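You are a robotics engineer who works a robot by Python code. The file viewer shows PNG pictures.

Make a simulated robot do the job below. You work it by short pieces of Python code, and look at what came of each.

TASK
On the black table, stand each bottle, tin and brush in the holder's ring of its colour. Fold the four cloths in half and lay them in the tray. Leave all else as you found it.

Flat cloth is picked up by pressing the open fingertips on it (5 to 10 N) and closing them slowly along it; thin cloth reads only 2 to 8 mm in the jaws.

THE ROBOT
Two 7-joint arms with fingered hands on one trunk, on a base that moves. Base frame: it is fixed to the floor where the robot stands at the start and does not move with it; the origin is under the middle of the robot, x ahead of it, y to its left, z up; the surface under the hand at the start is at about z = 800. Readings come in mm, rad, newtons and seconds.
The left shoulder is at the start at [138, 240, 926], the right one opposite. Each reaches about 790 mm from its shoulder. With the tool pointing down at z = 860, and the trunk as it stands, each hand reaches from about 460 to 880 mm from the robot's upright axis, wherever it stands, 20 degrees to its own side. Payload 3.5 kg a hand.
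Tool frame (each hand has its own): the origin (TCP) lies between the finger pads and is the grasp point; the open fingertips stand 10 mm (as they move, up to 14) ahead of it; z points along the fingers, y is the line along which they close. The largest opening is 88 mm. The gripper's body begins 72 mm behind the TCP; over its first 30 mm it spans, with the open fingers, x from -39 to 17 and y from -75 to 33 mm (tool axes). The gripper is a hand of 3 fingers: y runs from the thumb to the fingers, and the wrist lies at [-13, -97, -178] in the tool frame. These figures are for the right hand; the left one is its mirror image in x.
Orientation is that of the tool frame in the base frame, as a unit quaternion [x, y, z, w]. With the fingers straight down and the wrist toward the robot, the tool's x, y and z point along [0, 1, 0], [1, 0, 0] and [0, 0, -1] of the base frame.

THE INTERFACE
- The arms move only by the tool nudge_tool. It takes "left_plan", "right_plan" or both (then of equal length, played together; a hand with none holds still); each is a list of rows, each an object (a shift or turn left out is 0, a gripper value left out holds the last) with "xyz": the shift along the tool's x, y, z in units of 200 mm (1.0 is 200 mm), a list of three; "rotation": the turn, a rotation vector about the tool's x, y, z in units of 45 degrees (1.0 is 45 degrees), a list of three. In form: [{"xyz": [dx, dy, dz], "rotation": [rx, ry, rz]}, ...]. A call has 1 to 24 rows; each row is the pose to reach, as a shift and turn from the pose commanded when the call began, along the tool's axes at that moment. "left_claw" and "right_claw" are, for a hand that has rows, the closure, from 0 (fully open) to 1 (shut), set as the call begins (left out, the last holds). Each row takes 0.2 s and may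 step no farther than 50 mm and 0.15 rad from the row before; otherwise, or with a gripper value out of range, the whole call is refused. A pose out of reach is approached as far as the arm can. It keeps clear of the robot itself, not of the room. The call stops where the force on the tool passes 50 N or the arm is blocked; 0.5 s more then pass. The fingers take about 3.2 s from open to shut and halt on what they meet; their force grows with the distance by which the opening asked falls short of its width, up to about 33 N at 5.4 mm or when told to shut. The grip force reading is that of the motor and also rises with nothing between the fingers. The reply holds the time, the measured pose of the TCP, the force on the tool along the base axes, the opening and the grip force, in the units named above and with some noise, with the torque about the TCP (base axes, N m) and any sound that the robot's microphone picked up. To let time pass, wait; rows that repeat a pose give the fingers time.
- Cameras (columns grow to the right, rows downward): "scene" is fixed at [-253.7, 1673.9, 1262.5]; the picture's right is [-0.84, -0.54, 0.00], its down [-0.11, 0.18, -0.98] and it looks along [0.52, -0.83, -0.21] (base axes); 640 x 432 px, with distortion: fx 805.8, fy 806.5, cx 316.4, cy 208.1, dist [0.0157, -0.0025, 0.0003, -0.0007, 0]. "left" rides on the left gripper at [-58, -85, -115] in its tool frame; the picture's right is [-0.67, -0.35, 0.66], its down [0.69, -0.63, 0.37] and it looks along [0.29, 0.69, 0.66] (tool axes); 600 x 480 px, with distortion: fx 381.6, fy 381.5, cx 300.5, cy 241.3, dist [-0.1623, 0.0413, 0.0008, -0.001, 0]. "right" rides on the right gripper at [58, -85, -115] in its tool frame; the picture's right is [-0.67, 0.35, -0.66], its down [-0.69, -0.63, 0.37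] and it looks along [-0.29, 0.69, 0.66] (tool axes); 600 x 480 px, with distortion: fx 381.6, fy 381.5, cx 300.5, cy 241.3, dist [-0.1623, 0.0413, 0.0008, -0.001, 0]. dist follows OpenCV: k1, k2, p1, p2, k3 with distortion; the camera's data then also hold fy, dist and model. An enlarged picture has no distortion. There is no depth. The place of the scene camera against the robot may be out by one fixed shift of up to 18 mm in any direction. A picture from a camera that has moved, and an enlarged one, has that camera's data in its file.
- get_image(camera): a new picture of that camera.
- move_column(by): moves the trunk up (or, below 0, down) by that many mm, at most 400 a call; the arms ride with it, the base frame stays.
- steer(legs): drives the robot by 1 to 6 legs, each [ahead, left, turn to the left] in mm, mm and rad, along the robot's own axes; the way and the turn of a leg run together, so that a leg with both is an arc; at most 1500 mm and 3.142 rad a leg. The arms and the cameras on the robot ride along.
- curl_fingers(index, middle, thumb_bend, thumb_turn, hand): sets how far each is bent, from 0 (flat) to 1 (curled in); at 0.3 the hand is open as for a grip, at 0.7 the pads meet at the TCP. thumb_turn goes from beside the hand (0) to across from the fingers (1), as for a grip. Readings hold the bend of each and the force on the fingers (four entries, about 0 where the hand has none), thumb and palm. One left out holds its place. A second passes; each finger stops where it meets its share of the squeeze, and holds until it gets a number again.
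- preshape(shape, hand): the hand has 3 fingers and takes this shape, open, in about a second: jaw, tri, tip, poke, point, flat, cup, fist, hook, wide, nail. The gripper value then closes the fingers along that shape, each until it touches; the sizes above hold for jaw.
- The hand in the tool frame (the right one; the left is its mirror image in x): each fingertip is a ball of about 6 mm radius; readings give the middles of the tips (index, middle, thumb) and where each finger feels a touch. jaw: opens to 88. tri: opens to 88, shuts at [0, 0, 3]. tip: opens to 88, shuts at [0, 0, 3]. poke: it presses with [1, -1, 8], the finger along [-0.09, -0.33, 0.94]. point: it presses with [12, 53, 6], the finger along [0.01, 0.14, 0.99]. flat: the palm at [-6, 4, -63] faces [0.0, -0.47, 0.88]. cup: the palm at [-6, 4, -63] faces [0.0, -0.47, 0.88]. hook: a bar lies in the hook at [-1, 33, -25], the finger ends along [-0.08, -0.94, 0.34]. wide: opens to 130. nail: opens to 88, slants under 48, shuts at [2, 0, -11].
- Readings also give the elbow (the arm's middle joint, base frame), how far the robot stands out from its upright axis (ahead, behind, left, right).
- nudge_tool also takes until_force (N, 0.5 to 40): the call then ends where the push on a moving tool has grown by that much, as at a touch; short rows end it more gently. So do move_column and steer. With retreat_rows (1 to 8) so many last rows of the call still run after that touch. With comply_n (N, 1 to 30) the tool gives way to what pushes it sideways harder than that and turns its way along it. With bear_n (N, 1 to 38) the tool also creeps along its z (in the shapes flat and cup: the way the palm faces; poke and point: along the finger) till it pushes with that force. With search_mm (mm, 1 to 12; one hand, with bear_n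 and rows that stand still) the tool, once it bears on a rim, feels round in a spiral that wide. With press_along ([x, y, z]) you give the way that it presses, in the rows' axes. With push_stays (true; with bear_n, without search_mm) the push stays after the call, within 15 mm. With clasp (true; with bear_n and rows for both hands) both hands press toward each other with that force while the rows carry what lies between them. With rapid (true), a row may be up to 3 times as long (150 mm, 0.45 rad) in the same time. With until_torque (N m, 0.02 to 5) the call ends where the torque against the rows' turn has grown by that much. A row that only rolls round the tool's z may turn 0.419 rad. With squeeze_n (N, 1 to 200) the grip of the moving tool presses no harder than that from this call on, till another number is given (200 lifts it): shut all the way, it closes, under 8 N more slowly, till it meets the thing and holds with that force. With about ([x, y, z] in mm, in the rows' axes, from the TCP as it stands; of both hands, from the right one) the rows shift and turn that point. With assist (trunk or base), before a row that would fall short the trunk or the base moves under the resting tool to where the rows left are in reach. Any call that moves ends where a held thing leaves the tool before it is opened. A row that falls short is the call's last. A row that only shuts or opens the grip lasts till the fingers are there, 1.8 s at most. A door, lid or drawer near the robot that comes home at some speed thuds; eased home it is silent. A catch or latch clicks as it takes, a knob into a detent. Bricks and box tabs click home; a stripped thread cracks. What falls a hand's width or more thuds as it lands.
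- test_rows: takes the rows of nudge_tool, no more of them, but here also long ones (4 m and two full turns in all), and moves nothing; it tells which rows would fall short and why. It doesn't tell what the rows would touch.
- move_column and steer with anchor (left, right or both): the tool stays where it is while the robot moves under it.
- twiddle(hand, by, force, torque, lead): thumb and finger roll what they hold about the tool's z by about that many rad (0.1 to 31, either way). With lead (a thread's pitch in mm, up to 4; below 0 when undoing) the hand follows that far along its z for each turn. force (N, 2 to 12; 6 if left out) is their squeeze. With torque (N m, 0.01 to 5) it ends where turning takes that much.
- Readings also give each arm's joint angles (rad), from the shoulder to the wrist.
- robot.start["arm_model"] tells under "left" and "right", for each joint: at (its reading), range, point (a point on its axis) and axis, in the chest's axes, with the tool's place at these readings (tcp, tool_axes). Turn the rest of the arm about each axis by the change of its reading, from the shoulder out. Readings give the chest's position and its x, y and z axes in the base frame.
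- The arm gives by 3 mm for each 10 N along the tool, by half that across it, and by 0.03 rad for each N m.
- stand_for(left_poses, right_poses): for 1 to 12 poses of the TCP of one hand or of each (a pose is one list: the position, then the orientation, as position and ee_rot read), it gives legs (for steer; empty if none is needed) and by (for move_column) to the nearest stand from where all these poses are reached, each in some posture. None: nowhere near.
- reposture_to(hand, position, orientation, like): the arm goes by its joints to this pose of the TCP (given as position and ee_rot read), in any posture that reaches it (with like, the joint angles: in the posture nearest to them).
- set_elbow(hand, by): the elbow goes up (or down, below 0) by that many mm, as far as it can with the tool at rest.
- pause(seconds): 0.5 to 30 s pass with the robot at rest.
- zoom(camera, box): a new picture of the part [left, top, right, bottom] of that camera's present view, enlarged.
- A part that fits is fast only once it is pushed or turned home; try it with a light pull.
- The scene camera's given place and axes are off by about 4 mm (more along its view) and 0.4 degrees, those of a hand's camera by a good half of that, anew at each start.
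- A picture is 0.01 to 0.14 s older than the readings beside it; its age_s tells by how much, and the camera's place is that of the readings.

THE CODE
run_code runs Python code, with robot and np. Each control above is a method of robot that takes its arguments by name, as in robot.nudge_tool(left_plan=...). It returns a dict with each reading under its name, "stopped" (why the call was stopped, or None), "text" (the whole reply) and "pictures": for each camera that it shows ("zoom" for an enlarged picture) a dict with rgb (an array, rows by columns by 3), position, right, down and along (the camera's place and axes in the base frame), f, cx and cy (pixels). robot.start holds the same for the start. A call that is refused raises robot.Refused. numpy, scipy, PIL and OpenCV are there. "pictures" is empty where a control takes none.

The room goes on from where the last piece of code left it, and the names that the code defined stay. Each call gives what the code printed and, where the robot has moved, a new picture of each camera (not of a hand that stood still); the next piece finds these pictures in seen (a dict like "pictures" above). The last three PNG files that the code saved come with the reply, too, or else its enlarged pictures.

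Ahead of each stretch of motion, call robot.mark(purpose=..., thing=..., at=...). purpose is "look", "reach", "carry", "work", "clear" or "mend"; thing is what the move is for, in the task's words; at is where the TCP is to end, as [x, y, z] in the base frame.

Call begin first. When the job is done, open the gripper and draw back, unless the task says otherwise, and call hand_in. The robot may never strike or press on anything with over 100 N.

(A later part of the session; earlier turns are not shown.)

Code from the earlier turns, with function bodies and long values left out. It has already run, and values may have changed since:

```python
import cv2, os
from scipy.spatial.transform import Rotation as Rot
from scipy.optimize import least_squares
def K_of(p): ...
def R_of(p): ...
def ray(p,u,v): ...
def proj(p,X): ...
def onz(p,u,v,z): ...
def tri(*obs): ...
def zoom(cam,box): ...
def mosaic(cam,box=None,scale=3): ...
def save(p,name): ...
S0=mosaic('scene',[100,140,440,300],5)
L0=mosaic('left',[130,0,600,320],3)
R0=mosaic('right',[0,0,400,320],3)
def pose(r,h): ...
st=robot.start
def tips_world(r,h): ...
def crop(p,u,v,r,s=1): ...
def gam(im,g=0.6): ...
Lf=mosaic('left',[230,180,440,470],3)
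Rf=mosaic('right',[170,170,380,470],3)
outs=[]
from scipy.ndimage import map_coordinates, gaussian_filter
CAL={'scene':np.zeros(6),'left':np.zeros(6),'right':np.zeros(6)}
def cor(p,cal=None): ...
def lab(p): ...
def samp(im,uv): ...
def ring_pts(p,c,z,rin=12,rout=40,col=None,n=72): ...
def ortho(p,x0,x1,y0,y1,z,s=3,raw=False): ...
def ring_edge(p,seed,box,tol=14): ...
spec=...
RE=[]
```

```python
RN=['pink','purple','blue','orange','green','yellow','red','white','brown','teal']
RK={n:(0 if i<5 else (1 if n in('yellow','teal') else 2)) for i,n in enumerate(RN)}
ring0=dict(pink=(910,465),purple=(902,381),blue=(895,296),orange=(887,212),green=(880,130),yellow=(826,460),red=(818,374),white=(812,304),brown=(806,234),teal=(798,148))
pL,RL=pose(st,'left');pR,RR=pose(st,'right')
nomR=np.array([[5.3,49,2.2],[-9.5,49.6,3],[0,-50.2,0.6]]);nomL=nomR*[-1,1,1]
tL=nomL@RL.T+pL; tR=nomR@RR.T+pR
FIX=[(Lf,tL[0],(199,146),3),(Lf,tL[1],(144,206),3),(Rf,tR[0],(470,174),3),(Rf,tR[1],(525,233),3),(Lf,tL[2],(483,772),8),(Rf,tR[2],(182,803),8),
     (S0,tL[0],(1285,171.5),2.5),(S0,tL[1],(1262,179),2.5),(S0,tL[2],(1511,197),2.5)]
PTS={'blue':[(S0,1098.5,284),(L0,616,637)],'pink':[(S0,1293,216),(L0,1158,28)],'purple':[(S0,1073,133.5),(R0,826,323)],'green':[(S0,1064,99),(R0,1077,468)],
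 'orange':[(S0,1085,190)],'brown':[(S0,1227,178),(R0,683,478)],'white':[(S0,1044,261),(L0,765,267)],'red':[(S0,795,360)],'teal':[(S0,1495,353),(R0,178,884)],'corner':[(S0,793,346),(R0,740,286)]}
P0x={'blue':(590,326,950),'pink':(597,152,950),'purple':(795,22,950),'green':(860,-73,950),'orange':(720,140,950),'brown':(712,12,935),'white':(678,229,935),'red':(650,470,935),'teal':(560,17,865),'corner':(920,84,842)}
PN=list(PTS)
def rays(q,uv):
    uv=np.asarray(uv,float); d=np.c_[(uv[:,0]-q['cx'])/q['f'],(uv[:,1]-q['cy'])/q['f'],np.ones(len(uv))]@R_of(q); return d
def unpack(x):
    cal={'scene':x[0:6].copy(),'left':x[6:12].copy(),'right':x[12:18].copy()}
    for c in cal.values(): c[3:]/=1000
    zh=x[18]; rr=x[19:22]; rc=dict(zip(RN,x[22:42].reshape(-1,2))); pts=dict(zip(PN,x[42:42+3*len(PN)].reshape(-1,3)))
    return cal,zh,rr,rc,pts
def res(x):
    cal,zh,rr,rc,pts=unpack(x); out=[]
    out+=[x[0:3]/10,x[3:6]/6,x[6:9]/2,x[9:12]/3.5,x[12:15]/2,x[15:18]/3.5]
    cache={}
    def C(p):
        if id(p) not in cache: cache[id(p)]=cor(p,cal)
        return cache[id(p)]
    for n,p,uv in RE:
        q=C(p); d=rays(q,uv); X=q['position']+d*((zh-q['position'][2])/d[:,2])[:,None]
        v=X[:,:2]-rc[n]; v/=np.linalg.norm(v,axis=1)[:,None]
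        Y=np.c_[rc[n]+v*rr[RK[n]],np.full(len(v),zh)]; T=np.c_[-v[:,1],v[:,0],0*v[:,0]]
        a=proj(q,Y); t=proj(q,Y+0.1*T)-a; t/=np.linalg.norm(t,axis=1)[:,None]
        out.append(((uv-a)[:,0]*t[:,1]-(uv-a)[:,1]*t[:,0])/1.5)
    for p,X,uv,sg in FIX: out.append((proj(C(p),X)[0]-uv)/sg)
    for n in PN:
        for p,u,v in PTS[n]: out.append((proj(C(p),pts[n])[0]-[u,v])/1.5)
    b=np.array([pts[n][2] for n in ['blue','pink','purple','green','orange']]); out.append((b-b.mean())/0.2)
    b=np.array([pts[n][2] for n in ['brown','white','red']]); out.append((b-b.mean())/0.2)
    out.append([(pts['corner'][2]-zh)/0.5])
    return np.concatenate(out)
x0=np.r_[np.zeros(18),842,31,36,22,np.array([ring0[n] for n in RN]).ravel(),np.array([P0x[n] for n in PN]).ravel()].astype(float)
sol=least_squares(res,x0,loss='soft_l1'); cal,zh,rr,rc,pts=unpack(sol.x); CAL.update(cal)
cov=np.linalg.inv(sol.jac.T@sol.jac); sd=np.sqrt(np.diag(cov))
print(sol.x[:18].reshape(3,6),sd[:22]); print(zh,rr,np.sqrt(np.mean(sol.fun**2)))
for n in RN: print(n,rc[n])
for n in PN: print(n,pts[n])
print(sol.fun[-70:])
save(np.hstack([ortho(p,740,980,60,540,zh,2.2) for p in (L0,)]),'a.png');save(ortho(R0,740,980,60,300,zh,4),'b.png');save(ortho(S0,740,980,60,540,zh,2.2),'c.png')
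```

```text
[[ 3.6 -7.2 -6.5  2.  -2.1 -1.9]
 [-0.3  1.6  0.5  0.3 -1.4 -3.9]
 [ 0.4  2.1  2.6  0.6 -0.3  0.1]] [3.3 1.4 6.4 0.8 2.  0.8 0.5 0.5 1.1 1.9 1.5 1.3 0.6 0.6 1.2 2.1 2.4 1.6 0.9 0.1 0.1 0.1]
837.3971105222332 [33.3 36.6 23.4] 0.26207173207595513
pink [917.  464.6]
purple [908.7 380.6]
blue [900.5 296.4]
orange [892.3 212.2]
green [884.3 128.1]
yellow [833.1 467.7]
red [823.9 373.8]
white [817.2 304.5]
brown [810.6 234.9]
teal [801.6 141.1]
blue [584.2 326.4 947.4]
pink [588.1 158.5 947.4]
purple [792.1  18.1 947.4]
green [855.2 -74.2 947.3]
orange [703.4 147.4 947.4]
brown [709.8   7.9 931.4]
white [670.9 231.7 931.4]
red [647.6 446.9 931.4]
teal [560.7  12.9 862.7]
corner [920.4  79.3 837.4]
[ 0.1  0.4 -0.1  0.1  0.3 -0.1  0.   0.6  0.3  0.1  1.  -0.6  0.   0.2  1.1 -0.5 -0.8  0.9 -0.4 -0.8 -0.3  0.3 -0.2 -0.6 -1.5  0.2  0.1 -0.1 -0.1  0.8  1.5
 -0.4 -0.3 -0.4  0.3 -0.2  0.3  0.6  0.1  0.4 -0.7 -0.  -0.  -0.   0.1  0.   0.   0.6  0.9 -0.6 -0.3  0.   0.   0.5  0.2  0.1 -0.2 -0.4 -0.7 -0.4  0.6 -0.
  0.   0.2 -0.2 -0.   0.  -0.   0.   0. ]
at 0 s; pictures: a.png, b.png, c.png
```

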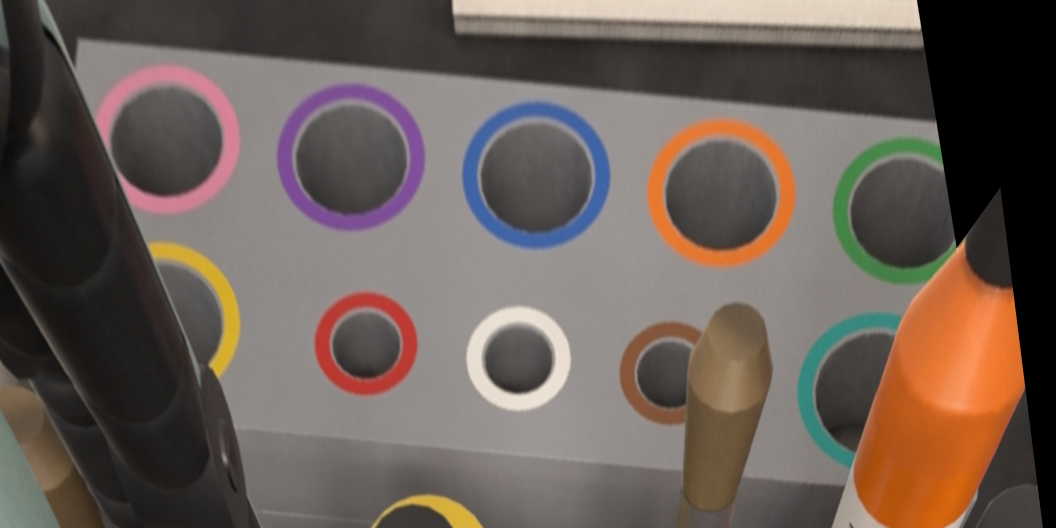

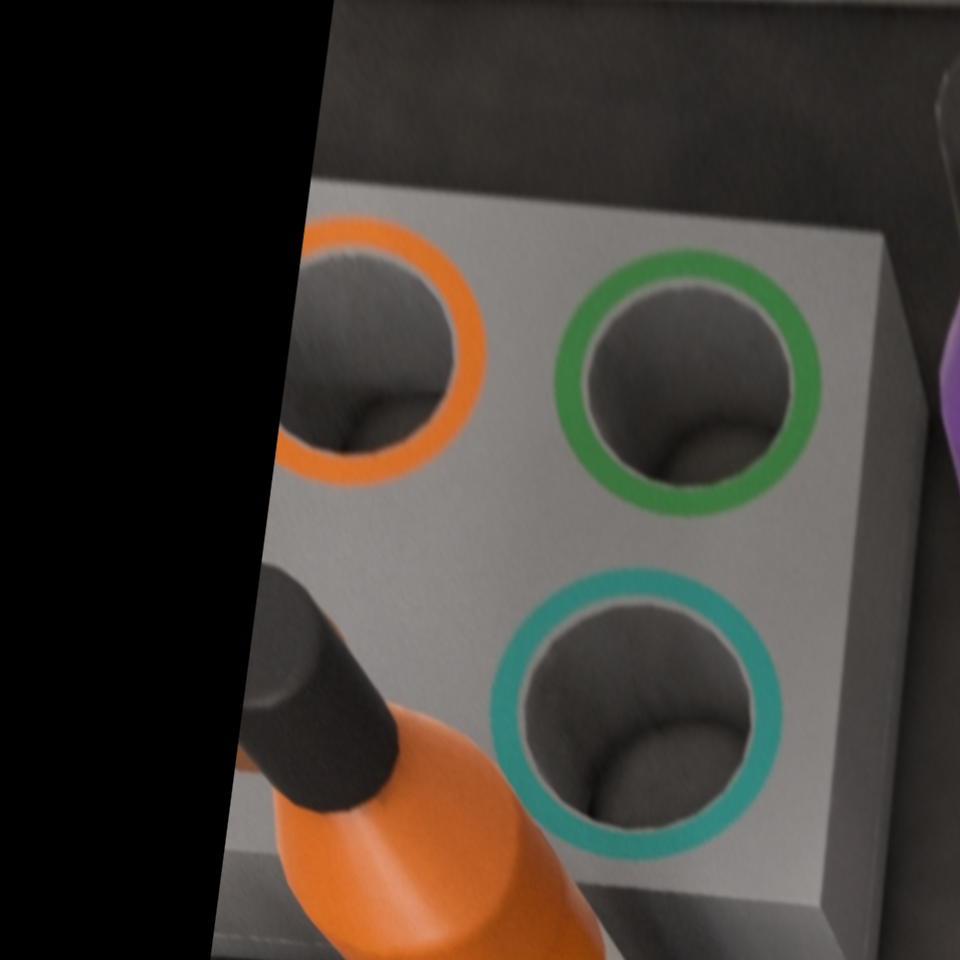

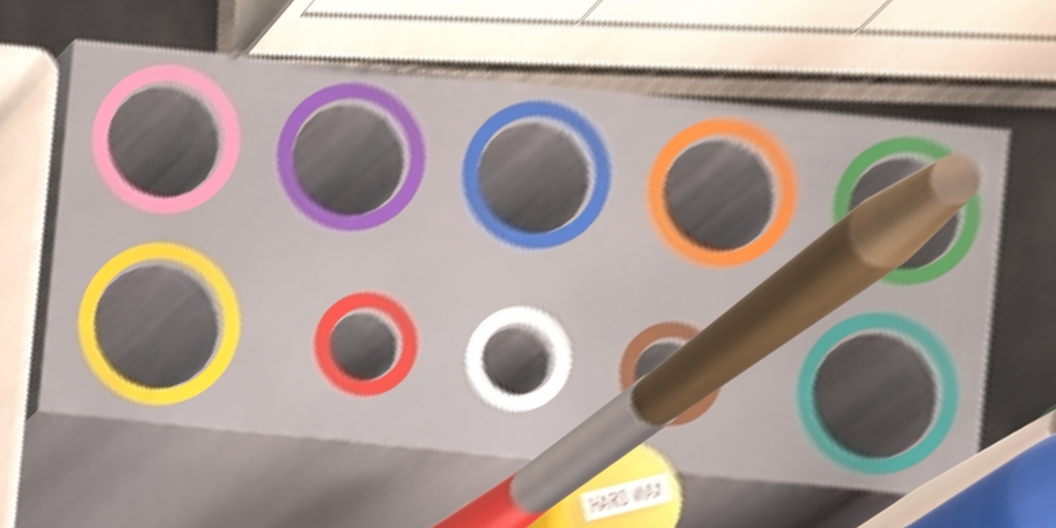

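```python
Sq=cor(S0);Lq=cor(L0);Rq=cor(R0)
def axis_z(q,c,u,v):
    """height and radial distance of a silhouette point against vertical axis c"""
    o,d=ray(q,u,v); t=((c[:2]-o[:2])@d[:2])/(d[:2]@d[:2]); X=o+t*d
    return round(X[2],1), round(np.linalg.norm(X[:2]-c[:2]),1)
def front_z(q,c,r,u,v):
    o,d=ray(q,u,v); t=((c[:2]-o[:2])@d[:2])/(d[:2]@d[:2]); X=o+t*d; e=np.linalg.norm(X[:2]-c[:2]); t-=np.sqrt(r*r-e*e)/np.linalg.norm(d[:2]); return (o+t*d)[2]
c=pts['blue']
for uv in [(1067,290),(1130,290),(1067,330),(1130,330),(1040,373),(1158,373),(1040,628),(1157,628)]: print('blue',uv,axis_z(Sq,c,*uv))
print(front_z(Sq,c,23.5,1098,645), front_z(Sq,pts['pink'],23.5,1291,549))
c=pts['red']
for uv in [(775,361),(763,377),(831,377),(770,440),(824,440),(771,478),(824,478),(764,512),(835,512),(765,683),(837,683)]: print('red',uv,axis_z(Sq,c,*uv))
print(front_z(Sq,c,13.5,801,694),front_z(Sq,pts['brown'],13.5,1222,444))
c=pts['teal']
for uv in [(1438,357),(1553,357),(1436,477),(1551,477)]: print('teal',uv,axis_z(Sq,c,*uv))
print(front_z(Sq,c,26.5,1494,491))
print('holder',onz(Rq,445,388,837),axis_z(Rq,onz(Rq,445,388,837),421,446))
for z in (800,):
    print('table',onz(Rq,1206,477,z),onz(Rq,790,920,z),onz(Lq,800,1090,z),onz(Lq,1630,515,z),onz(Lq,115,620,z),onz(Lq,372,297,z),onz(Sq,1690,440,z),onz(Sq,860,800,z))
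Sfull=mosaic('scene',None,2); Sfull['cam']='scene'; save(Sfull,'a.png')
o=ortho(Sfull,350,1350,-300,1500,800,0.8)
save(o,'b.png')
```

```text
blue (1067, 290) (np.float64(945.0), np.float64(12.8))
blue (1130, 290) (np.float64(945.0), np.float64(12.6))
blue (1067, 330) (np.float64(928.5), np.float64(12.8))
blue (1130, 330) (np.float64(928.5), np.float64(12.6))
blue (1040, 373) (np.float64(910.7), np.float64(23.8))
blue (1158, 373) (np.float64(910.7), np.float64(24.0))
blue (1040, 628) (np.float64(803.4), np.float64(24.2))
blue (1157, 628) (np.float64(803.4), np.float64(23.8))
803.0043387803514 803.8353221350976
red (775, 361) (np.float64(931.1), np.float64(7.7))
red (763, 377) (np.float64(924.9), np.float64(12.5))
red (831, 377) (np.float64(924.4), np.float64(13.8))
red (770, 440) (np.float64(899.7), np.float64(10.2))
red (824, 440) (np.float64(899.3), np.float64(10.7))
red (771, 478) (np.float64(884.4), np.float64(10.1))
red (824, 478) (np.float64(884.0), np.float64(10.5))
red (764, 512) (np.float64(870.8), np.float64(13.1))
red (835, 512) (np.float64(870.3), np.float64(14.6))
red (765, 683) (np.float64(801.2), np.float64(13.9))
red (837, 683) (np.float64(800.6), np.float64(14.4))
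800.5348006926921 801.8223883748819
teal (1438, 357) (np.float64(860.4), np.float64(26.9))
teal (1553, 357) (np.float64(861.5), np.float64(26.7))
teal (1436, 477) (np.float64(802.3), np.float64(26.9))
teal (1551, 477) (np.float64(803.6), np.float64(27.1))
802.8449533531641
holder [753.6  95.4 837. ] (np.float64(804.1), np.float64(1.1))
table [1238.5 -169.   800. ] [ 712.  -122.3  800. ] [542.3 399.5 800. ] [512.8 141.  800. ] [1325.2  708.3  800. ] [1294.1  354.3  800. ] [ 516.7 -115.1  800. ] [546.9 548.6 800. ]
at 0 s; pictures: a.png, b.png
```

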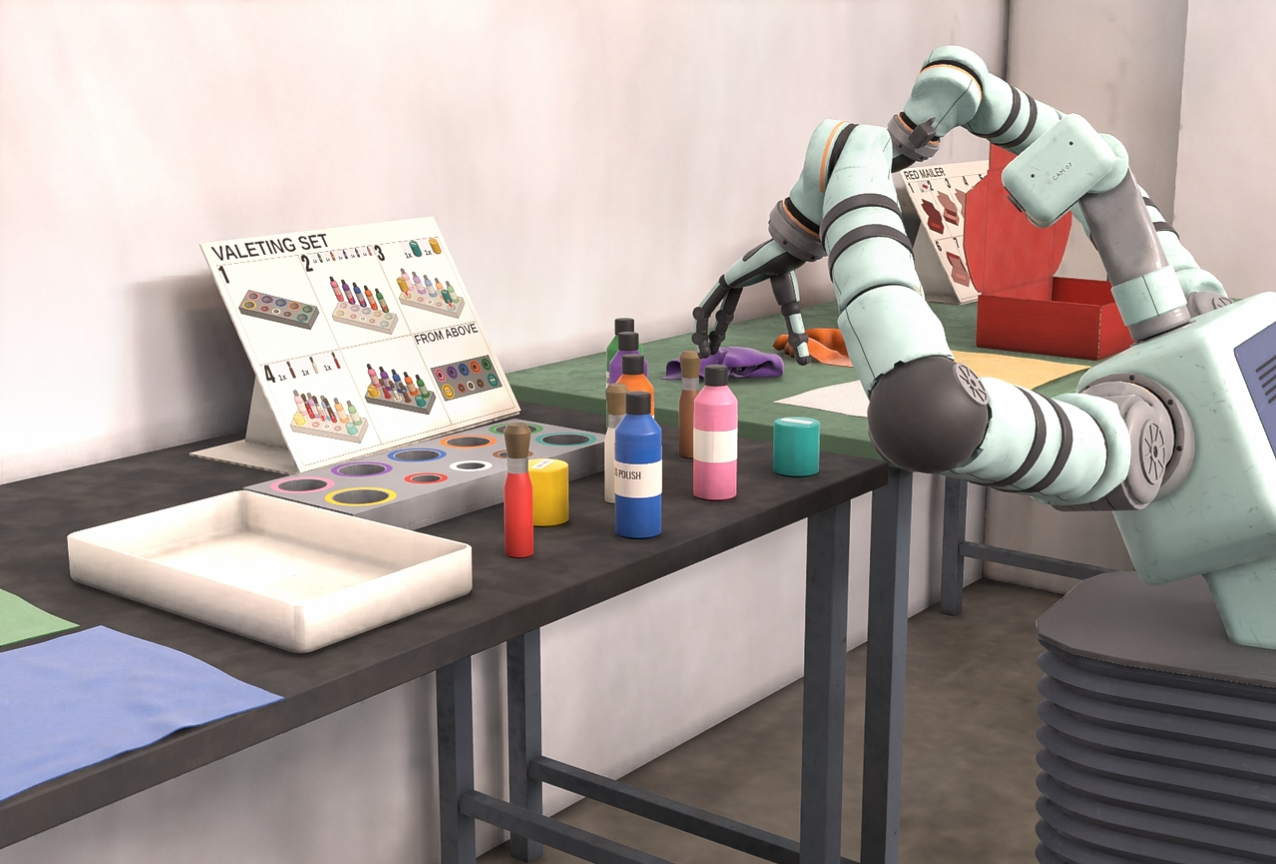

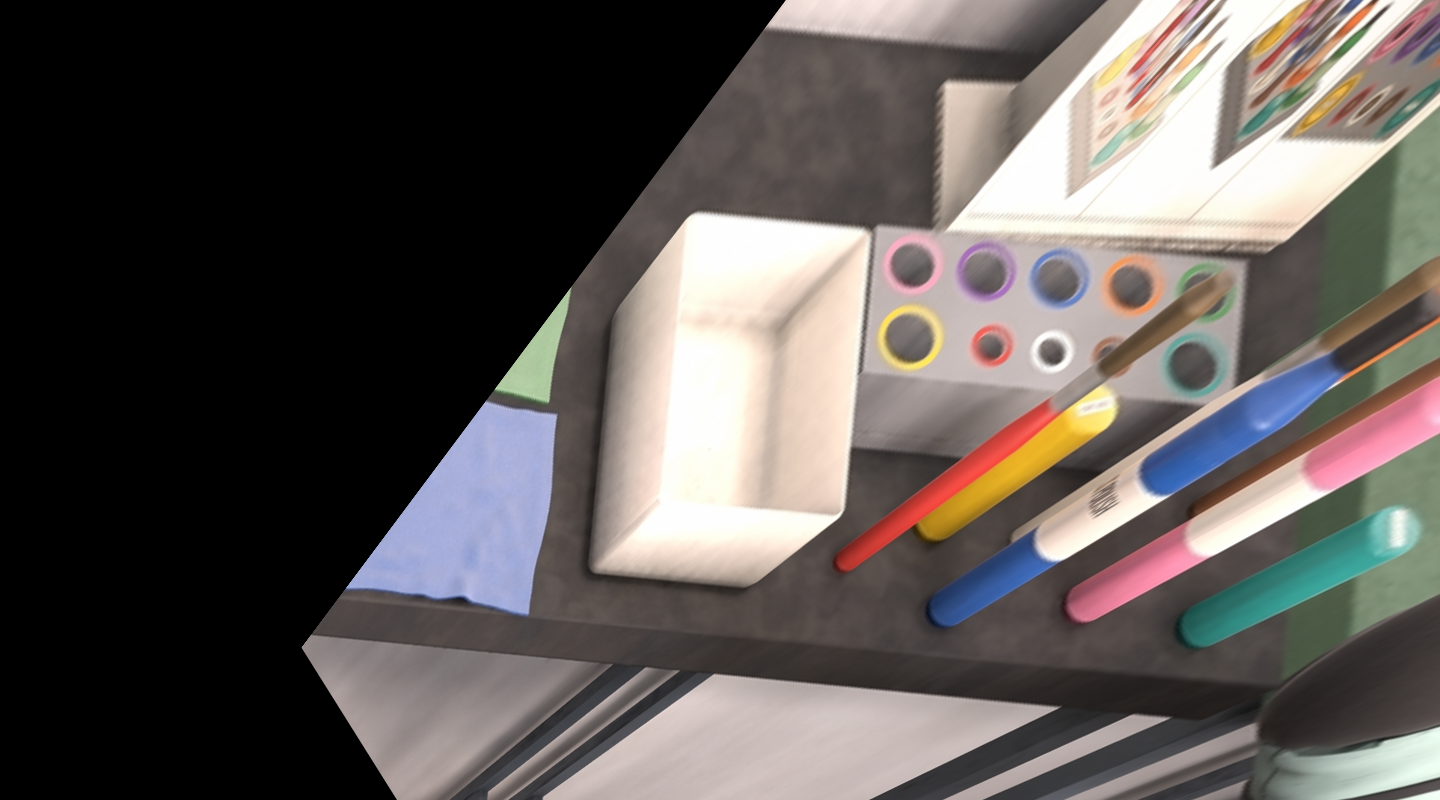

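```python
AM=st['arm_model']
def fk(h,q,ch=None):
    m=AM[h]; R=np.eye(3); t=np.zeros(3); P=[];A=[]
    for i in range(7):
        a=np.array(m['axis'][i]); a=a/np.linalg.norm(a); p=np.array(m['point'][i])
        P.append(R@p+t); A.append(R@a)
        Ri=Rot.from_rotvec(a*(q[i]-m['at'][i])).as_matrix()
        t=t+R@(p-Ri@p); R=R@Ri
    tcp=R@np.array(m['tcp'])+t; Rt=R@np.array(m['tool_axes']).T
    P=np.array(P);A=np.array(A)
    if ch is not None:
        cp,cR=ch; return cR@tcp+cp,cR@Rt,P@cR.T+cp,A@cR.T
    return tcp,Rt,P,A
def chest(r): return np.array(r['chest position']),np.array(r['chest axes']).T
print(fk('left',st['left_joint angles'],chest(st)))
def Rdown(yaw,pitch=0,roll=0):
    """fingers down, tool y toward heading yaw (deg); pitch>0 tips the fingers forward"""
    return (Rot.from_euler('z',yaw,degrees=True)*Rot.from_euler('y',-pitch,degrees=True)*Rot.from_euler('x',roll,degrees=True)).as_matrix()@np.array([[0,1,0],[1,0,0],[0,0,-1.]]).T
def P7(p,R): return [float(a) for a in p]+[float(a) for a in Rot.from_matrix(R).as_quat()]
def sf(l=None,r=None):
    kw={}
    if l: kw['left_poses']=l
    if r: kw['right_poses']=r
    o=robot.stand_for(**kw); return o.get('text')
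for z in (860,1000,1200,1400,1500,1600):
    print(z,sf([P7((1100,240,z),Rdown(0))]))
Lp=[P7((584,326,900),Rdown(-10)),P7((900,296,905),Rdown(-10)),P7((900,296,960),Rdown(-10)),P7((588,158,900),Rdown(-30)),P7((917,465,905),Rdown(-10)),P7((917,465,960),Rdown(-10)),P7((665,350,845),Rdown(-40)),P7((833,468,850),Rdown(-45)),P7((648,447,890),Rdown(-10)),P7((824,374,895),Rdown(-10)),P7((671,232,890),Rdown(-20)),P7((817,304,895),Rdown(-20))]
Rp=[P7((855,-74,900),Rdown(0)),P7((884,128,960),Rdown(10)),P7((703,147,900),Rdown(20)),P7((892,212,960),Rdown(20)),P7((792,18,900),Rdown(10)),P7((909,381,960),Rdown(30)),P7((909,381,905),Rdown(30)),P7((561,13,845),Rdown(20)),P7((802,141,850),Rdown(45)),P7((710,8,890),Rdown(10)),P7((811,235,895),Rdown(20))]
print(sf(Lp));print(sf(None,Rp));print(sf(Lp,Rp))
```

```text
(array([ 438.6,  344. , 1009.6]), array([[-0.,  1.,  0.],
       [ 1.,  0., -0.],
       [-0.,  0., -1.]]), array([[ 133.5,  173.1,  927.7],
       [ 138.5,  240.2,  926.1],
       [ 149. ,  328. ,  944.7],
       [ 190.8,  526.1, 1010. ],
       [ 246.6,  486.5, 1077.2],
       [ 340.8,  356.7, 1187. ],
       [ 374.2,  356.7, 1143.3]]), array([[-0.1, -1. , -0.3],
       [ 1. , -0.1, -0.2],
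       [-0.1, -1. , -0.2],
       [ 0.8,  0. , -0.6],
       [-0.5,  0.7, -0.6],
       [-1. , -0.1, -0.1],
       [-0.6, -0. ,  0.8]]))
860 legs: [[300.0, 150.0, 0.0], [0.0, 0.0, -0.524]]
by: 0.0
1000 legs: [[300.0, 150.0, 0.0], [0.0, 0.0, -1.047]]
by: 100.0
1200 legs: [[375.0, 225.0, 0.0], [0.0, 0.0, -1.047]]
by: 100.0
1400 legs: [[300.0, 225.0, 0.0], [0.0, 0.0, -1.571]]
by: 400.0
1500 legs: [[300.0, 225.0, 0.0], [0.0, 0.0, -1.571]]
by: 400.0
1600 legs: None
by: None
legs: [[300.0, 225.0, 0.0], [0.0, 0.0, -0.262]]
by: 300.0
legs: [[300.0, 450.0, 0.0]]
by: 0.0
legs: [[300.0, 375.0, 0.0]]
by: 200.0
at 0 s; pictures: scene
```

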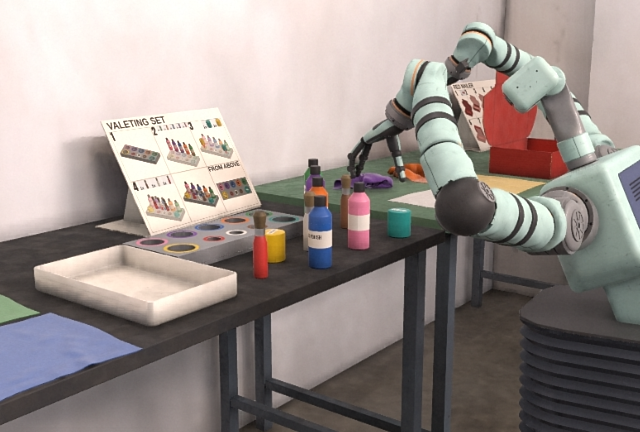

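```python
def ik(h,p,R,ch,q0,w=1.0,iters=60,ez=None):
    lim=np.array(AM[h]['range']); q=np.array(q0,float); lo=lim[:,0]+0.03; hi=lim[:,1]-0.03
    for it in range(iters):
        t,Rt,P,A=fk(h,q,ch)
        e=np.r_[(np.array(p)-t)/200,Rot.from_matrix(R@Rt.T).as_rotvec()]
        if np.linalg.norm(e)<2e-3 and (ez is None or it>25): break
        J=np.r_[np.cross(A,t-P).T/200,A.T]
        Wt=np.ones(7)
        for _ in range(3):
            Jw=J*Wt; Ji=Jw.T@np.linalg.inv(Jw@Jw.T+1e-3*np.eye(6)); dq=Wt*(Ji@e)
            if ez is not None:
                g=np.r_[np.cross(A[:3],P[3]-P[:3])[:,2],np.zeros(4)]/200*np.clip((ez-P[3][2])/200,-.3,.3)*0.5
                dq+=Wt*((np.eye(7)-Ji@Jw)@(g*Wt))
            bad=((q+dq<lo)&(dq<0))|((q+dq>hi)&(dq>0))
            if not bad.any(): break
            Wt[bad]=0.02
        n=np.abs(dq).max()
        if n>0.3: dq*=0.3/n
        q=np.clip(q+dq,lo,hi)
    t,Rt,P,A=fk(h,q,ch)
    return q,np.linalg.norm(t-p),np.linalg.norm(Rot.from_matrix(R@Rt.T).as_rotvec()),P
def chest_at(bx,by,hd,dz=0,pitch=25.2):
    Rz=Rot.from_euler('z',hd,degrees=True).as_matrix(); Ry=Rot.from_euler('y',pitch,degrees=True).as_matrix()
    return np.array([bx,by,731+dz])+Rz@Ry@np.array([0,0,234]),Rz@Ry
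def evalset(h,poses,ch,verbose=True):
    q=st[h+'_joint angles']; out=[]
    for P_ in poses:
        p=np.array(P_[:3]);R=Rot.from_quat(P_[3:]).as_matrix()
        q,e,er,P=ik(h,p,R,ch,q,ez=1100)
        out.append(e)
        if verbose: print(h,p,'err %.0f %.2f'%(e,er),'elbow',P[3],'q',np.round(q,1))
    return np.array(out)
for args in [(200,230,-5.6,0,25.2),(200,230,-5.6,150,25.2),(250,230,-5.6,150,0)]:
    ch=chest_at(*args);print(args); evalset('left',Lp,ch);evalset('right',Rp,ch)
```

```text
(200, 230, -5.6, 0, 25.2)
left [584. 326. 900.] err 12 0.03 elbow [ 513.3  635.2 1111.1] q [-0.4  2.4  1.6  2.5  2.3 -1.7  2.1]
left [900. 296. 905.] err 55 0.14 elbow [ 581.  599. 1059.] q [-0.8  2.5  1.5  1.5  1.8 -1.2  1.3]
left [900. 296. 960.] err 58 0.16 elbow [ 572.2  595.5 1078.7] q [-0.7  2.5  1.5  1.5  1.9 -1.3  1.2]
left [588. 158. 900.] err 60 0.20 elbow [ 538.8  589.9 1125. ] q [-0.4  2.5  1.5  2.3  1.9 -1.2  1.8]
left [917. 465. 905.] err 0 0.00 elbow [ 560.   608.2 1084.5] q [-0.6  2.5  1.   1.3  2.2 -1.1  0.7]
left [917. 465. 960.] err 0 0.00 elbow [ 557.8  595.7 1099.1] q [-0.5  2.5  1.   1.2  2.3 -1.2  0.7]
left [665. 350. 845.] err 0 0.00 elbow [ 480.7  673.8 1094.7] q [-0.   2.2  0.7  2.4  1.9 -0.9  1. ]
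left [833. 468. 850.] err 0 0.00 elbow [ 514.5  652.9 1090.5] q [-0.3  2.3  0.6  1.6  2.7 -0.8 -0.3]
left [648. 447. 890.] err 0 0.00 elbow [ 433.2  732.3 1020.6] q [-0.3  1.8  1.3  2.5  2.1 -1.6  1.6]
left [824. 374. 895.] err 0 0.00 elbow [ 541.5  617.9 1098.9] q [-0.4  2.4  1.1  1.8  1.9 -1.2  1.3]
left [671. 232. 890.] err 28 0.08 elbow [ 560.1  592.4 1098.9] q [-0.6  2.5  1.5  2.2  1.9 -1.4  1.8]
left [817. 304. 895.] err 4 0.01 elbow [ 576.5  597.  1069.7] q [-0.7  2.5  1.5  1.7  1.9 -1.3  1.2]
right [855. -74. 900.] err 0 0.00 elbow [ 506.4 -225.1 1085.5] q [ 2.5  1.3 -1.9  1.6 -1.8  1.2 -2.7]
right [884. 128. 960.] err 0 0.00 elbow [ 583.2  -97.  1103.3] q [ 2.5  0.8 -1.6  1.3 -1.8  1.3 -2.8]
right [703. 147. 900.] err 0 0.00 elbow [ 543.5 -175.1 1101. ] q [ 2.5  1.1 -1.5  2.2 -2.1  1.4 -2.3]
right [892. 212. 960.] err 0 0.00 elbow [ 600.   -29.8 1095.9] q [ 2.5  0.6 -1.6  1.  -1.7  1.3 -2.9]
right [792.  18. 900.] err 0 0.00 elbow [ 502.2 -219.9 1098.3] q [ 2.5  1.3 -1.8  1.9 -1.9  1.2 -2.6]
right [909. 381. 960.] err 21 0.17 elbow [ 583.   105.  1075.6] q [ 2.6  0.1 -1.8  0.6 -1.4  1.1 -3. ]
right [909. 381. 905.] err 14 0.13 elbow [ 590.1  115.4 1047. ] q [ 2.5  0.1 -1.9  0.5 -1.4  1.  -3. ]
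right [561.  13. 845.] err 63 0.14 elbow [ 388.4 -289.5 1067.7] q [ 2.8  1.8 -2.   2.5 -1.8  1.3 -2.6]
right [802. 141. 850.] err 13 0.07 elbow [ 551.7 -145.4 1117.4] q [ 2.6  1.  -2.   1.8 -1.4  0.6 -3. ]
right [710.   8. 890.] err 0 0.00 elbow [ 447.7 -250.7 1104.8] q [ 2.7  1.5 -2.   2.2 -2.   1.2 -2.4]
right [811. 235. 895.] err 0 0.00 elbow [ 592.6  -63.8 1101.9] q [ 2.5  0.7 -1.7  1.6 -1.9  1.2 -2.4]
(200, 230, -5.6, 150, 25.2)
left [584. 326. 900.] err 59 0.15 elbow [ 577.6  598.5 1216.3] q [-0.7  2.5  1.3  2.5  1.6 -1.5  2.4]
left [900. 296. 905.] err 72 0.14 elbow [ 593.1  611.7 1155.1] q [-1.1  2.5  1.5  1.6  1.4 -1.   1.4]
left [900. 296. 960.] err 61 0.13 elbow [ 588.8  604.8 1183.2] q [-0.9  2.5  1.4  1.6  1.6 -1.   1.4]
left [588. 158. 900.] err 96 0.20 elbow [ 591.2  607.3 1171.8] q [-1.   2.5  1.5  2.5  1.2 -1.2  2. ]
left [917. 465. 905.] err 0 0.00 elbow [ 580.8  629.9 1154.3] q [-1.1  2.5  1.4  1.4  1.7 -0.8  0.9]
left [917. 465. 960.] err 0 0.00 elbow [ 574.8  635.8 1160.3] q [-1.1  2.4  1.6  1.4  1.8 -1.   0.9]
left [665. 350. 845.] err 0 0.00 elbow [ 544.2  670.1 1156.9] q [-1.1  2.3  1.3  2.4  1.  -0.8  1.4]
left [833. 468. 850.] err 0 0.00 elbow [ 546.9  668.1 1155. ] q [-1.1  2.3  1.2  1.6  2.2 -0.5 -0.2]
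left [648. 447. 890.] err 24 0.05 elbow [ 457.9  722.8 1169.9] q [-1.1  1.9  1.3  2.5  1.3 -1.1  1.6]
left [824. 374. 895.] err 0 0.00 elbow [ 578.6  631.7 1157.8] q [-1.1  2.5  1.4  1.9  1.4 -1.1  1.5]
left [671. 232. 890.] err 46 0.10 elbow [ 593.1  611.4 1156. ] q [-1.1  2.5  1.5  2.3  1.3 -1.3  2. ]
left [817. 304. 895.] err 18 0.04 elbow [ 593.3  612.7 1151.5] q [-1.1  2.5  1.5  1.9  1.4 -1.   1.4]
right [855. -74. 900.] err 0 0.00 elbow [ 525.4 -253.6 1101.6] q [ 1.7  1.3 -1.2  1.7 -2.3  1.2 -2.6]
right [884. 128. 960.] err 0 0.00 elbow [ 617.5 -127.6 1100.9] q [ 1.9  0.8 -1.1  1.5 -2.5  1.5 -2.7]
right [703. 147. 900.] err 0 0.00 elbow [ 589.  -183.3 1099.8] q [ 1.8  1.  -1.3  2.2 -2.7  1.6 -2.3]
right [892. 212. 960.] err 0 0.00 elbow [ 635.1  -61.7 1101.3] q [ 2.   0.6 -1.2  1.3 -2.4  1.4 -2.8]
right [792.  18. 900.] err 0 0.00 elbow [ 534.4 -246.1 1099.1] q [ 1.7  1.2 -1.2  2.  -2.5  1.3 -2.5]
right [909. 381. 960.] err 9 0.07 elbow [ 604.4  118.  1133.2] q [ 2.3  0.  -1.6  0.5 -1.7  1.  -3. ]
right [909. 381. 905.] err 7 0.04 elbow [ 600.5  129.7 1104.7] q [ 2.2 -0.1 -1.8  0.4 -1.6  0.9 -3. ]
right [561.  13. 845.] err 73 0.11 elbow [ 472.3 -257.9 1218.1] q [ 2.5  1.5 -2.5  2.5 -2.7  0.7 -1.8]
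right [802. 141. 850.] err 0 0.00 elbow [ 598.3  -63.1 1241.7] q [ 2.5  0.7 -2.5  1.7 -2.   0.  -2. ]
right [710.   8. 890.] err 0 0.00 elbow [ 493.8 -272.5 1134.1] q [ 1.8  1.4 -1.4  2.3 -2.6  1.3 -2.2]
right [811. 235. 895.] err 0 0.00 elbow [ 631.7  -80.7 1100. ] q [ 2.   0.6 -1.4  1.7 -2.5  1.4 -2.4]
(250, 230, -5.6, 150, 0)
left [584. 326. 900.] err 49 0.09 elbow [ 498.6  632.8 1265.1] q [-1.1  2.5  1.1  2.5  1.1 -1.1  2.2]
left [900. 296. 905.] err 177 0.35 elbow [ 498.7  634.1 1263.4] q [-1.1  2.5  1.   1.7  1.2 -0.5  1.6]
left [900. 296. 960.] err 153 0.33 elbow [ 498.6  632.5 1265.6] q [-1.1  2.5  1.1  1.7  1.4 -0.6  1.4]
left [588. 158. 900.] err 147 0.28 elbow [ 497.9  630.5 1268.9] q [-1.1  2.5  1.2  2.4  1.  -0.8  2. ]
left [917. 465. 905.] err 105 0.24 elbow [ 498.4  638.  1258.9] q [-1.1  2.5  0.8  1.5  1.6 -0.3  1. ]
left [917. 465. 960.] err 79 0.21 elbow [ 498.7  636.1 1261. ] q [-1.1  2.5  0.9  1.5  1.8 -0.5  0.8]
left [665. 350. 845.] err 49 0.08 elbow [ 498.3  638.4 1258.5] q [-1.1  2.5  0.8  2.2  0.5 -0.4  1.8]
left [833. 468. 850.] err 79 0.19 elbow [ 497.5  641.3 1255.9] q [-1.1  2.5  0.6  1.6  0.1  0.2  1.8]
left [648. 447. 890.] err 0 0.00 elbow [ 463.3  677.1 1251.9] q [-1.1  2.4  0.8  2.4  0.9 -0.9  2. ]
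left [824. 374. 895.] err 87 0.19 elbow [ 498.7  635.7 1261.4] q [-1.1  2.5  0.9  1.8  1.2 -0.5  1.6]
left [671. 232. 890.] err 114 0.23 elbow [ 498.5  632.3 1265.9] q [-1.1  2.5  1.1  2.3  1.  -0.8  2. ]
left [817. 304. 895.] err 121 0.25 elbow [ 498.7  634.4 1263. ] q [-1.1  2.5  1.   1.9  1.1 -0.5  1.6]
right [855. -74. 900.] err 0 0.00 elbow [ 502.4 -215.7 1100.7] q [ 1.2  1.  -1.2  1.4 -2.4  1.1 -2.7]
right [884. 128. 960.] err 0 0.00 elbow [ 573.4  -85.9 1102.6] q [ 1.4  0.5 -1.   1.2 -2.5  1.4 -2.9]
right [703. 147. 900.] err 0 0.00 elbow [ 535.3 -172.9 1099.7] q [ 1.3  0.8 -1.3  2.  -2.7  1.4 -2.4]
right [892. 212. 960.] err 0 0.00 elbow [ 584.4  -16.3 1122.7] q [ 1.5  0.3 -1.2  0.9 -2.3  1.2 -3. ]
right [792.  18. 900.] err 0 0.00 elbow [ 500.2 -217.9 1099.8] q [ 1.2  1.  -1.2  1.7 -2.5  1.2 -2.6]
right [909. 381. 960.] err 30 0.15 elbow [ 553.1  125.2 1146.2] q [ 1.8 -0.1 -1.7  0.4 -1.5  0.8 -3. ]
right [909. 381. 905.] err 32 0.14 elbow [ 546.6  135.6 1110.3] q [ 1.7 -0.2 -1.7  0.3 -1.6  0.7 -3. ]
right [561.  13. 845.] err 21 0.08 elbow [ 362.4 -302.1 1096.7] q [ 0.7  1.4 -1.1  2.5 -2.7  1.1 -2.4]
right [802. 141. 850.] err 1 0.01 elbow [ 564.5 -111.2 1171.8] q [ 1.6  0.7 -1.9  1.5 -1.6  0.4 -3. ]
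right [710.   8. 890.] err 0 0.00 elbow [ 457.5 -256.5 1111.2] q [ 1.1  1.2 -1.2  2.1 -2.6  1.3 -2.4]
right [811. 235. 895.] err 0 0.00 elbow [ 579.2  -56.6 1099.7] q [ 1.4  0.4 -1.3  1.4 -2.5  1.2 -2.5]
at 0 s; pictures: none, as the robot has not moved
```

```python
Fq=cor(Sfull)
def onplane(q,u,v,n,d0):
    o,d=ray(q,u,v); n=np.array(n,float); return o+d*(d0-o@n)/(d@n)
th=np.radians(-5.6); U=np.array([np.cos(th),np.sin(th),0]); V=np.array([-np.sin(th),np.cos(th),0]); Z=np.array([0,0,1.])
for uv in [(285,700),(500,612),(885,464),(0,812)]:
    X=onz(Fq,*uv,802); print('edge',X,X@U,X@V)
for uv in [(440,700),(470,700),(806,600),(848,600),(866,600),(908,600)]:
    X=onplane(Fq,*uv,U,530); print('leg',X,X@V)
for z in (680,700,720,740):
    print(z,[onz(Fq,*uv,z) for uv in [(1036,625),(1060,648),(1085,582),(1110,572),(1270,680)]])
for uv in [(200,243),(434,217),(521,413),(300,470)]:
    print('sheet',onplane(Fq,*uv,V,cor(S0) and (onz(Fq,300,470,806)@V if uv[0]<400 else onz(Fq,521,413,806)@V)))
for uv in [(68,535),(245,491),(471,544),(301,606)]:
    print('tray top',onz(Fq,*uv,847))
for uv in [(70,580),(471,592),(301,653)]:
    print('tray bot',onz(Fq,*uv,803))
print('yellow',onz(Sq,868,459,862.5))
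```

```text
edge [573.9 847.1 802. ] 488.52653321410156 899.0945817430054
edge [556.7 599.4 802. ] 495.50718589145794 650.8760645200905
edge [486.6 -77.5 802. ] 491.8591934826134 -29.657426272789102
edge [ 596.2 1082.1  802. ] 487.80973189264296 1135.0798844787246
leg [595.1 638.3 724.9] 693.3699556635328
leg [591.4 600.7 712.6] 655.5135869349753
leg [535.5  29.8 652.5] 81.95487797620122
leg [525.8 -68.6 625.9] -16.94738188755973
leg [ 521.4 -113.4  613.7] -61.98635791656894
leg [ 510.5 -224.8  583.6] -173.9544662150255
680 [array([252.9,  46.5, 680. ]), array([208.9, 101.9, 680. ]), array([ 252.6, -128.3,  680. ]), array([ 238.8, -181.8,  680. ]), array([  6.4,  80.1, 680. ])]
700 [array([235.5, 101.7, 700. ]), array([193.1, 155.2, 700. ]), array([235.3, -67.3, 700. ]), array([ 221.9, -118.9,  700. ]), array([ -2.6, 134.1, 700. ])]
720 [array([218.2, 156.8, 720. ]), array([177.2, 208.5, 720. ]), array([217.9,  -6.2, 720. ]), array([205.1, -56.1, 720. ]), array([-11.6, 188.2, 720. ])]
740 [array([200.8, 212. , 740. ]), array([161.4, 261.7, 740. ]), array([200.6,  54.9, 740. ]), array([188.2,   6.8, 740. ]), array([-20.6, 242.2, 740. ])]
sheet [1214.8  312.3 1062.6]
sheet [1174.7  -82.3 1064.7]
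sheet [1019.2  -67.1  806. ]
sheet [1052.4  328.2  806. ]
tray top [946.5 742.  847. ]
tray top [922.9 541.4 847. ]
tray top [612.4 567.2 847. ]
tray top [622.6 775.8 847. ]
tray bot [948.8 741.9 803. ]
tray bot [610.3 571.6 803. ]
tray bot [631.9 768.8 803. ]
yellow [692.5 335.9 862.5]
at 0 s; pictures: none, as the robot has not moved
```

```python
CMD={h:pose(st,h) for h in ('left','right')}
def rows_for(h,poses,base=None):
    p0,R0_=base or CMD[h]; out=[]
    for p,R in poses:
        out.append({'xyz':[float(a) for a in R0_.T@(np.array(p,float)-p0)/200],'rotation':[float(a) for a in Rot.from_matrix(R0_.T@R).as_rotvec()/(np.pi/4)]})
    return out
for z in (900,1150,1300):
  for x in (700,760,800,840,880):
    o=robot.test_rows(right_plan=rows_for('right',[((x,-200,z),Rdown(0))]))
    print(x,z,o['text'].replace('\n',' | '))
```

```text
700 900 every row is in reach | right fingertips at the last pose, as now bent (base frame): [[748.0, -196.0, 900.0], [749.0, -210.0, 899.0], [649.0, -201.0, 901.0]]
760 900 every row is in reach | right fingertips at the last pose, as now bent (base frame): [[808.0, -196.0, 900.0], [809.0, -210.0, 899.0], [709.0, -201.0, 901.0]]
800 900 every row is in reach | right fingertips at the last pose, as now bent (base frame): [[848.0, -196.0, 900.0], [849.0, -210.0, 899.0], [749.0, -201.0, 901.0]]
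840 900 right hand would fall short: row 1 (row 1: joint 7 at its end (1 is at the shoulder); short by 43.0 mm and 0.0 rad; no clear posture reaches the last pose from here; it does with the base 100.0 mm ahead and 0.0 to the left; it does with the tool turned by [0.0, -0.262, 0.0] rad about the base axes; with assist the robot looks for a place from which the rows are in reach) | right fingertips at the last pose, as now bent (base frame): [[888.0, -196.0, 900.0], [889.0, -210.0, 899.0], [789.0, -201.0, 901.0]]
880 900 right hand would fall short: row 1 (row 1: joint 7 at its end (1 is at the shoulder); short by 97.0 mm and 0.0 rad; no clear posture reaches the last pose from here; it does with the base 100.0 mm ahead and 0.0 to the left; with assist the robot looks for a place from which the rows are in reach) | right fingertips at the last pose, as now bent (base frame): [[928.0, -196.0, 900.0], [929.0, -210.0, 899.0], [829.0, -201.0, 901.0]]
700 1150 right hand would fall short: row 1 (row 1: joint 1, 7 at its end (1 is at the shoulder); short by 70.0 mm and 0.0 rad; another posture of the arm reaches the last pose; with assist the robot looks for a place from which the rows are in reach) | right fingertips at the last pose, as now bent (base frame): [[748.0, -196.0, 1150.0], [749.0, -210.0, 1149.0], [649.0, -201.0, 1151.0]]
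760 1150 right hand would fall short: row 1 (row 1: joint 7 at its end (1 is at the shoulder); short by 113.0 mm and 0.0 rad; no clear posture reaches the last pose from here; it does with the base 100.0 mm ahead and 0.0 to the left and the trunk moved by 150.0; it does with the tool turned by [0.367, -0.367, 0.0] rad about the base axes; with assist the robot looks for a place from which the rows are in reach) | right fingertips at the last pose, as now bent (base frame): [[808.0, -196.0, 1150.0], [809.0, -210.0, 1149.0], [709.0, -201.0, 1151.0]]
800 1150 right hand would fall short: row 1 (row 1: joint 7 at its end (1 is at the shoulder); short by 145.0 mm and 0.0 rad; no clear posture reaches the last pose from here; it does with the base 200.0 mm ahead and 0.0 to the left; with assist the robot looks for a place from which the rows are in reach) | right fingertips at the last pose, as now bent (base frame): [[848.0, -196.0, 1150.0], [849.0, -210.0, 1149.0], [749.0, -201.0, 1151.0]]
840 1150 right hand would fall short: row 1 (row 1: joint 7 at its end (1 is at the shoulder); short by 178.0 mm and 0.0 rad; no clear posture reaches the last pose from here; it does with the base 200.0 mm ahead and 0.0 to the left; with assist the robot looks for a place from which the rows are in reach) | right fingertips at the last pose, as now bent (base frame): [[888.0, -196.0, 1150.0], [889.0, -210.0, 1149.0], [789.0, -201.0, 1151.0]]
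880 1150 right hand would fall short: row 1 (row 1: joint 7 at its end (1 is at the shoulder); short by 213.0 mm and 0.0 rad; no clear posture reaches the last pose from here; it does with the base 200.0 mm ahead and 0.0 to the left and the trunk moved by 150.0; with assist the robot looks for a place from which the rows are in reach) | right fingertips at the last pose, as now bent (base frame): [[928.0, -196.0, 1150.0], [929.0, -210.0, 1149.0], [829.0, -201.0, 1151.0]]
700 1300 right hand would fall short: row 1 (row 1: joint 1, 7 at its end (1 is at the shoulder); short by 184.0 mm and 0.0 rad; the last pose is in reach with the trunk moved by 300.0 mm; with assist the robot looks for a place from which the rows are in reach) | right fingertips at the last pose, as now bent (base frame): [[747.0, -196.0, 1300.0], [748.0, -210.0, 1299.0], [648.0, -201.0, 1301.0]]
760 1300 right hand would fall short: row 1 (row 1: joint 1, 7 at its end (1 is at the shoulder); short by 216.0 mm and 0.0 rad; no clear posture reaches the last pose from here; it does with the base 200.0 mm ahead and 0.0 to the left and the trunk moved by 150.0; with assist the robot looks for a place from which the rows are in reach) | right fingertips at the last pose, as now bent (base frame): [[807.0, -196.0, 1300.0], [808.0, -210.0, 1299.0], [708.0, -201.0, 1301.0]]
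800 1300 right hand would fall short: row 1 (row 1: joint 1, 7 at its end (1 is at the shoulder); short by 242.0 mm and 0.0 rad; no clear posture reaches the last pose from here; it does with the base 200.0 mm ahead and 0.0 to the left and the trunk moved by 150.0; with assist the robot looks for a place from which the rows are in reach) | right fingertips at the last pose, as now bent (base frame): [[847.0, -196.0, 1300.0], [848.0, -210.0, 1299.0], [748.0, -201.0, 1301.0]]
840 1300 right hand would fall short: row 1 (row 1: joint 1, 7 at its end (1 is at the shoulder); short by 269.0 mm and 0.0 rad; no clear posture reaches the last pose from here; it does with the base 200.0 mm ahead and 0.0 to the left and the trunk moved by 300.0; with assist the robot looks for a place from which the rows are in reach) | right fingertips at the last pose, as now bent (base frame): [[887.0, -196.0, 1300.0], [888.0, -210.0, 1299.0], [788.0, -201.0, 1301.0]]
880 1300 right hand would fall short: row 1 (row 1: joint 1, 7 at its end (1 is at the shoulder); short by 296.0 mm and 0.0 rad; no clear posture reaches the last pose from here; it does with the base 300.0 mm ahead and 0.0 to the left and the trunk moved by 150.0; with assist the robot looks for a place from which the rows are in reach) | right fingertips at the last pose, as now bent (base frame): [[927.0, -196.0, 1300.0], [928.0, -210.0, 1299.0], [828.0, -201.0, 1301.0]]
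at 0 s; pictures: scene
```

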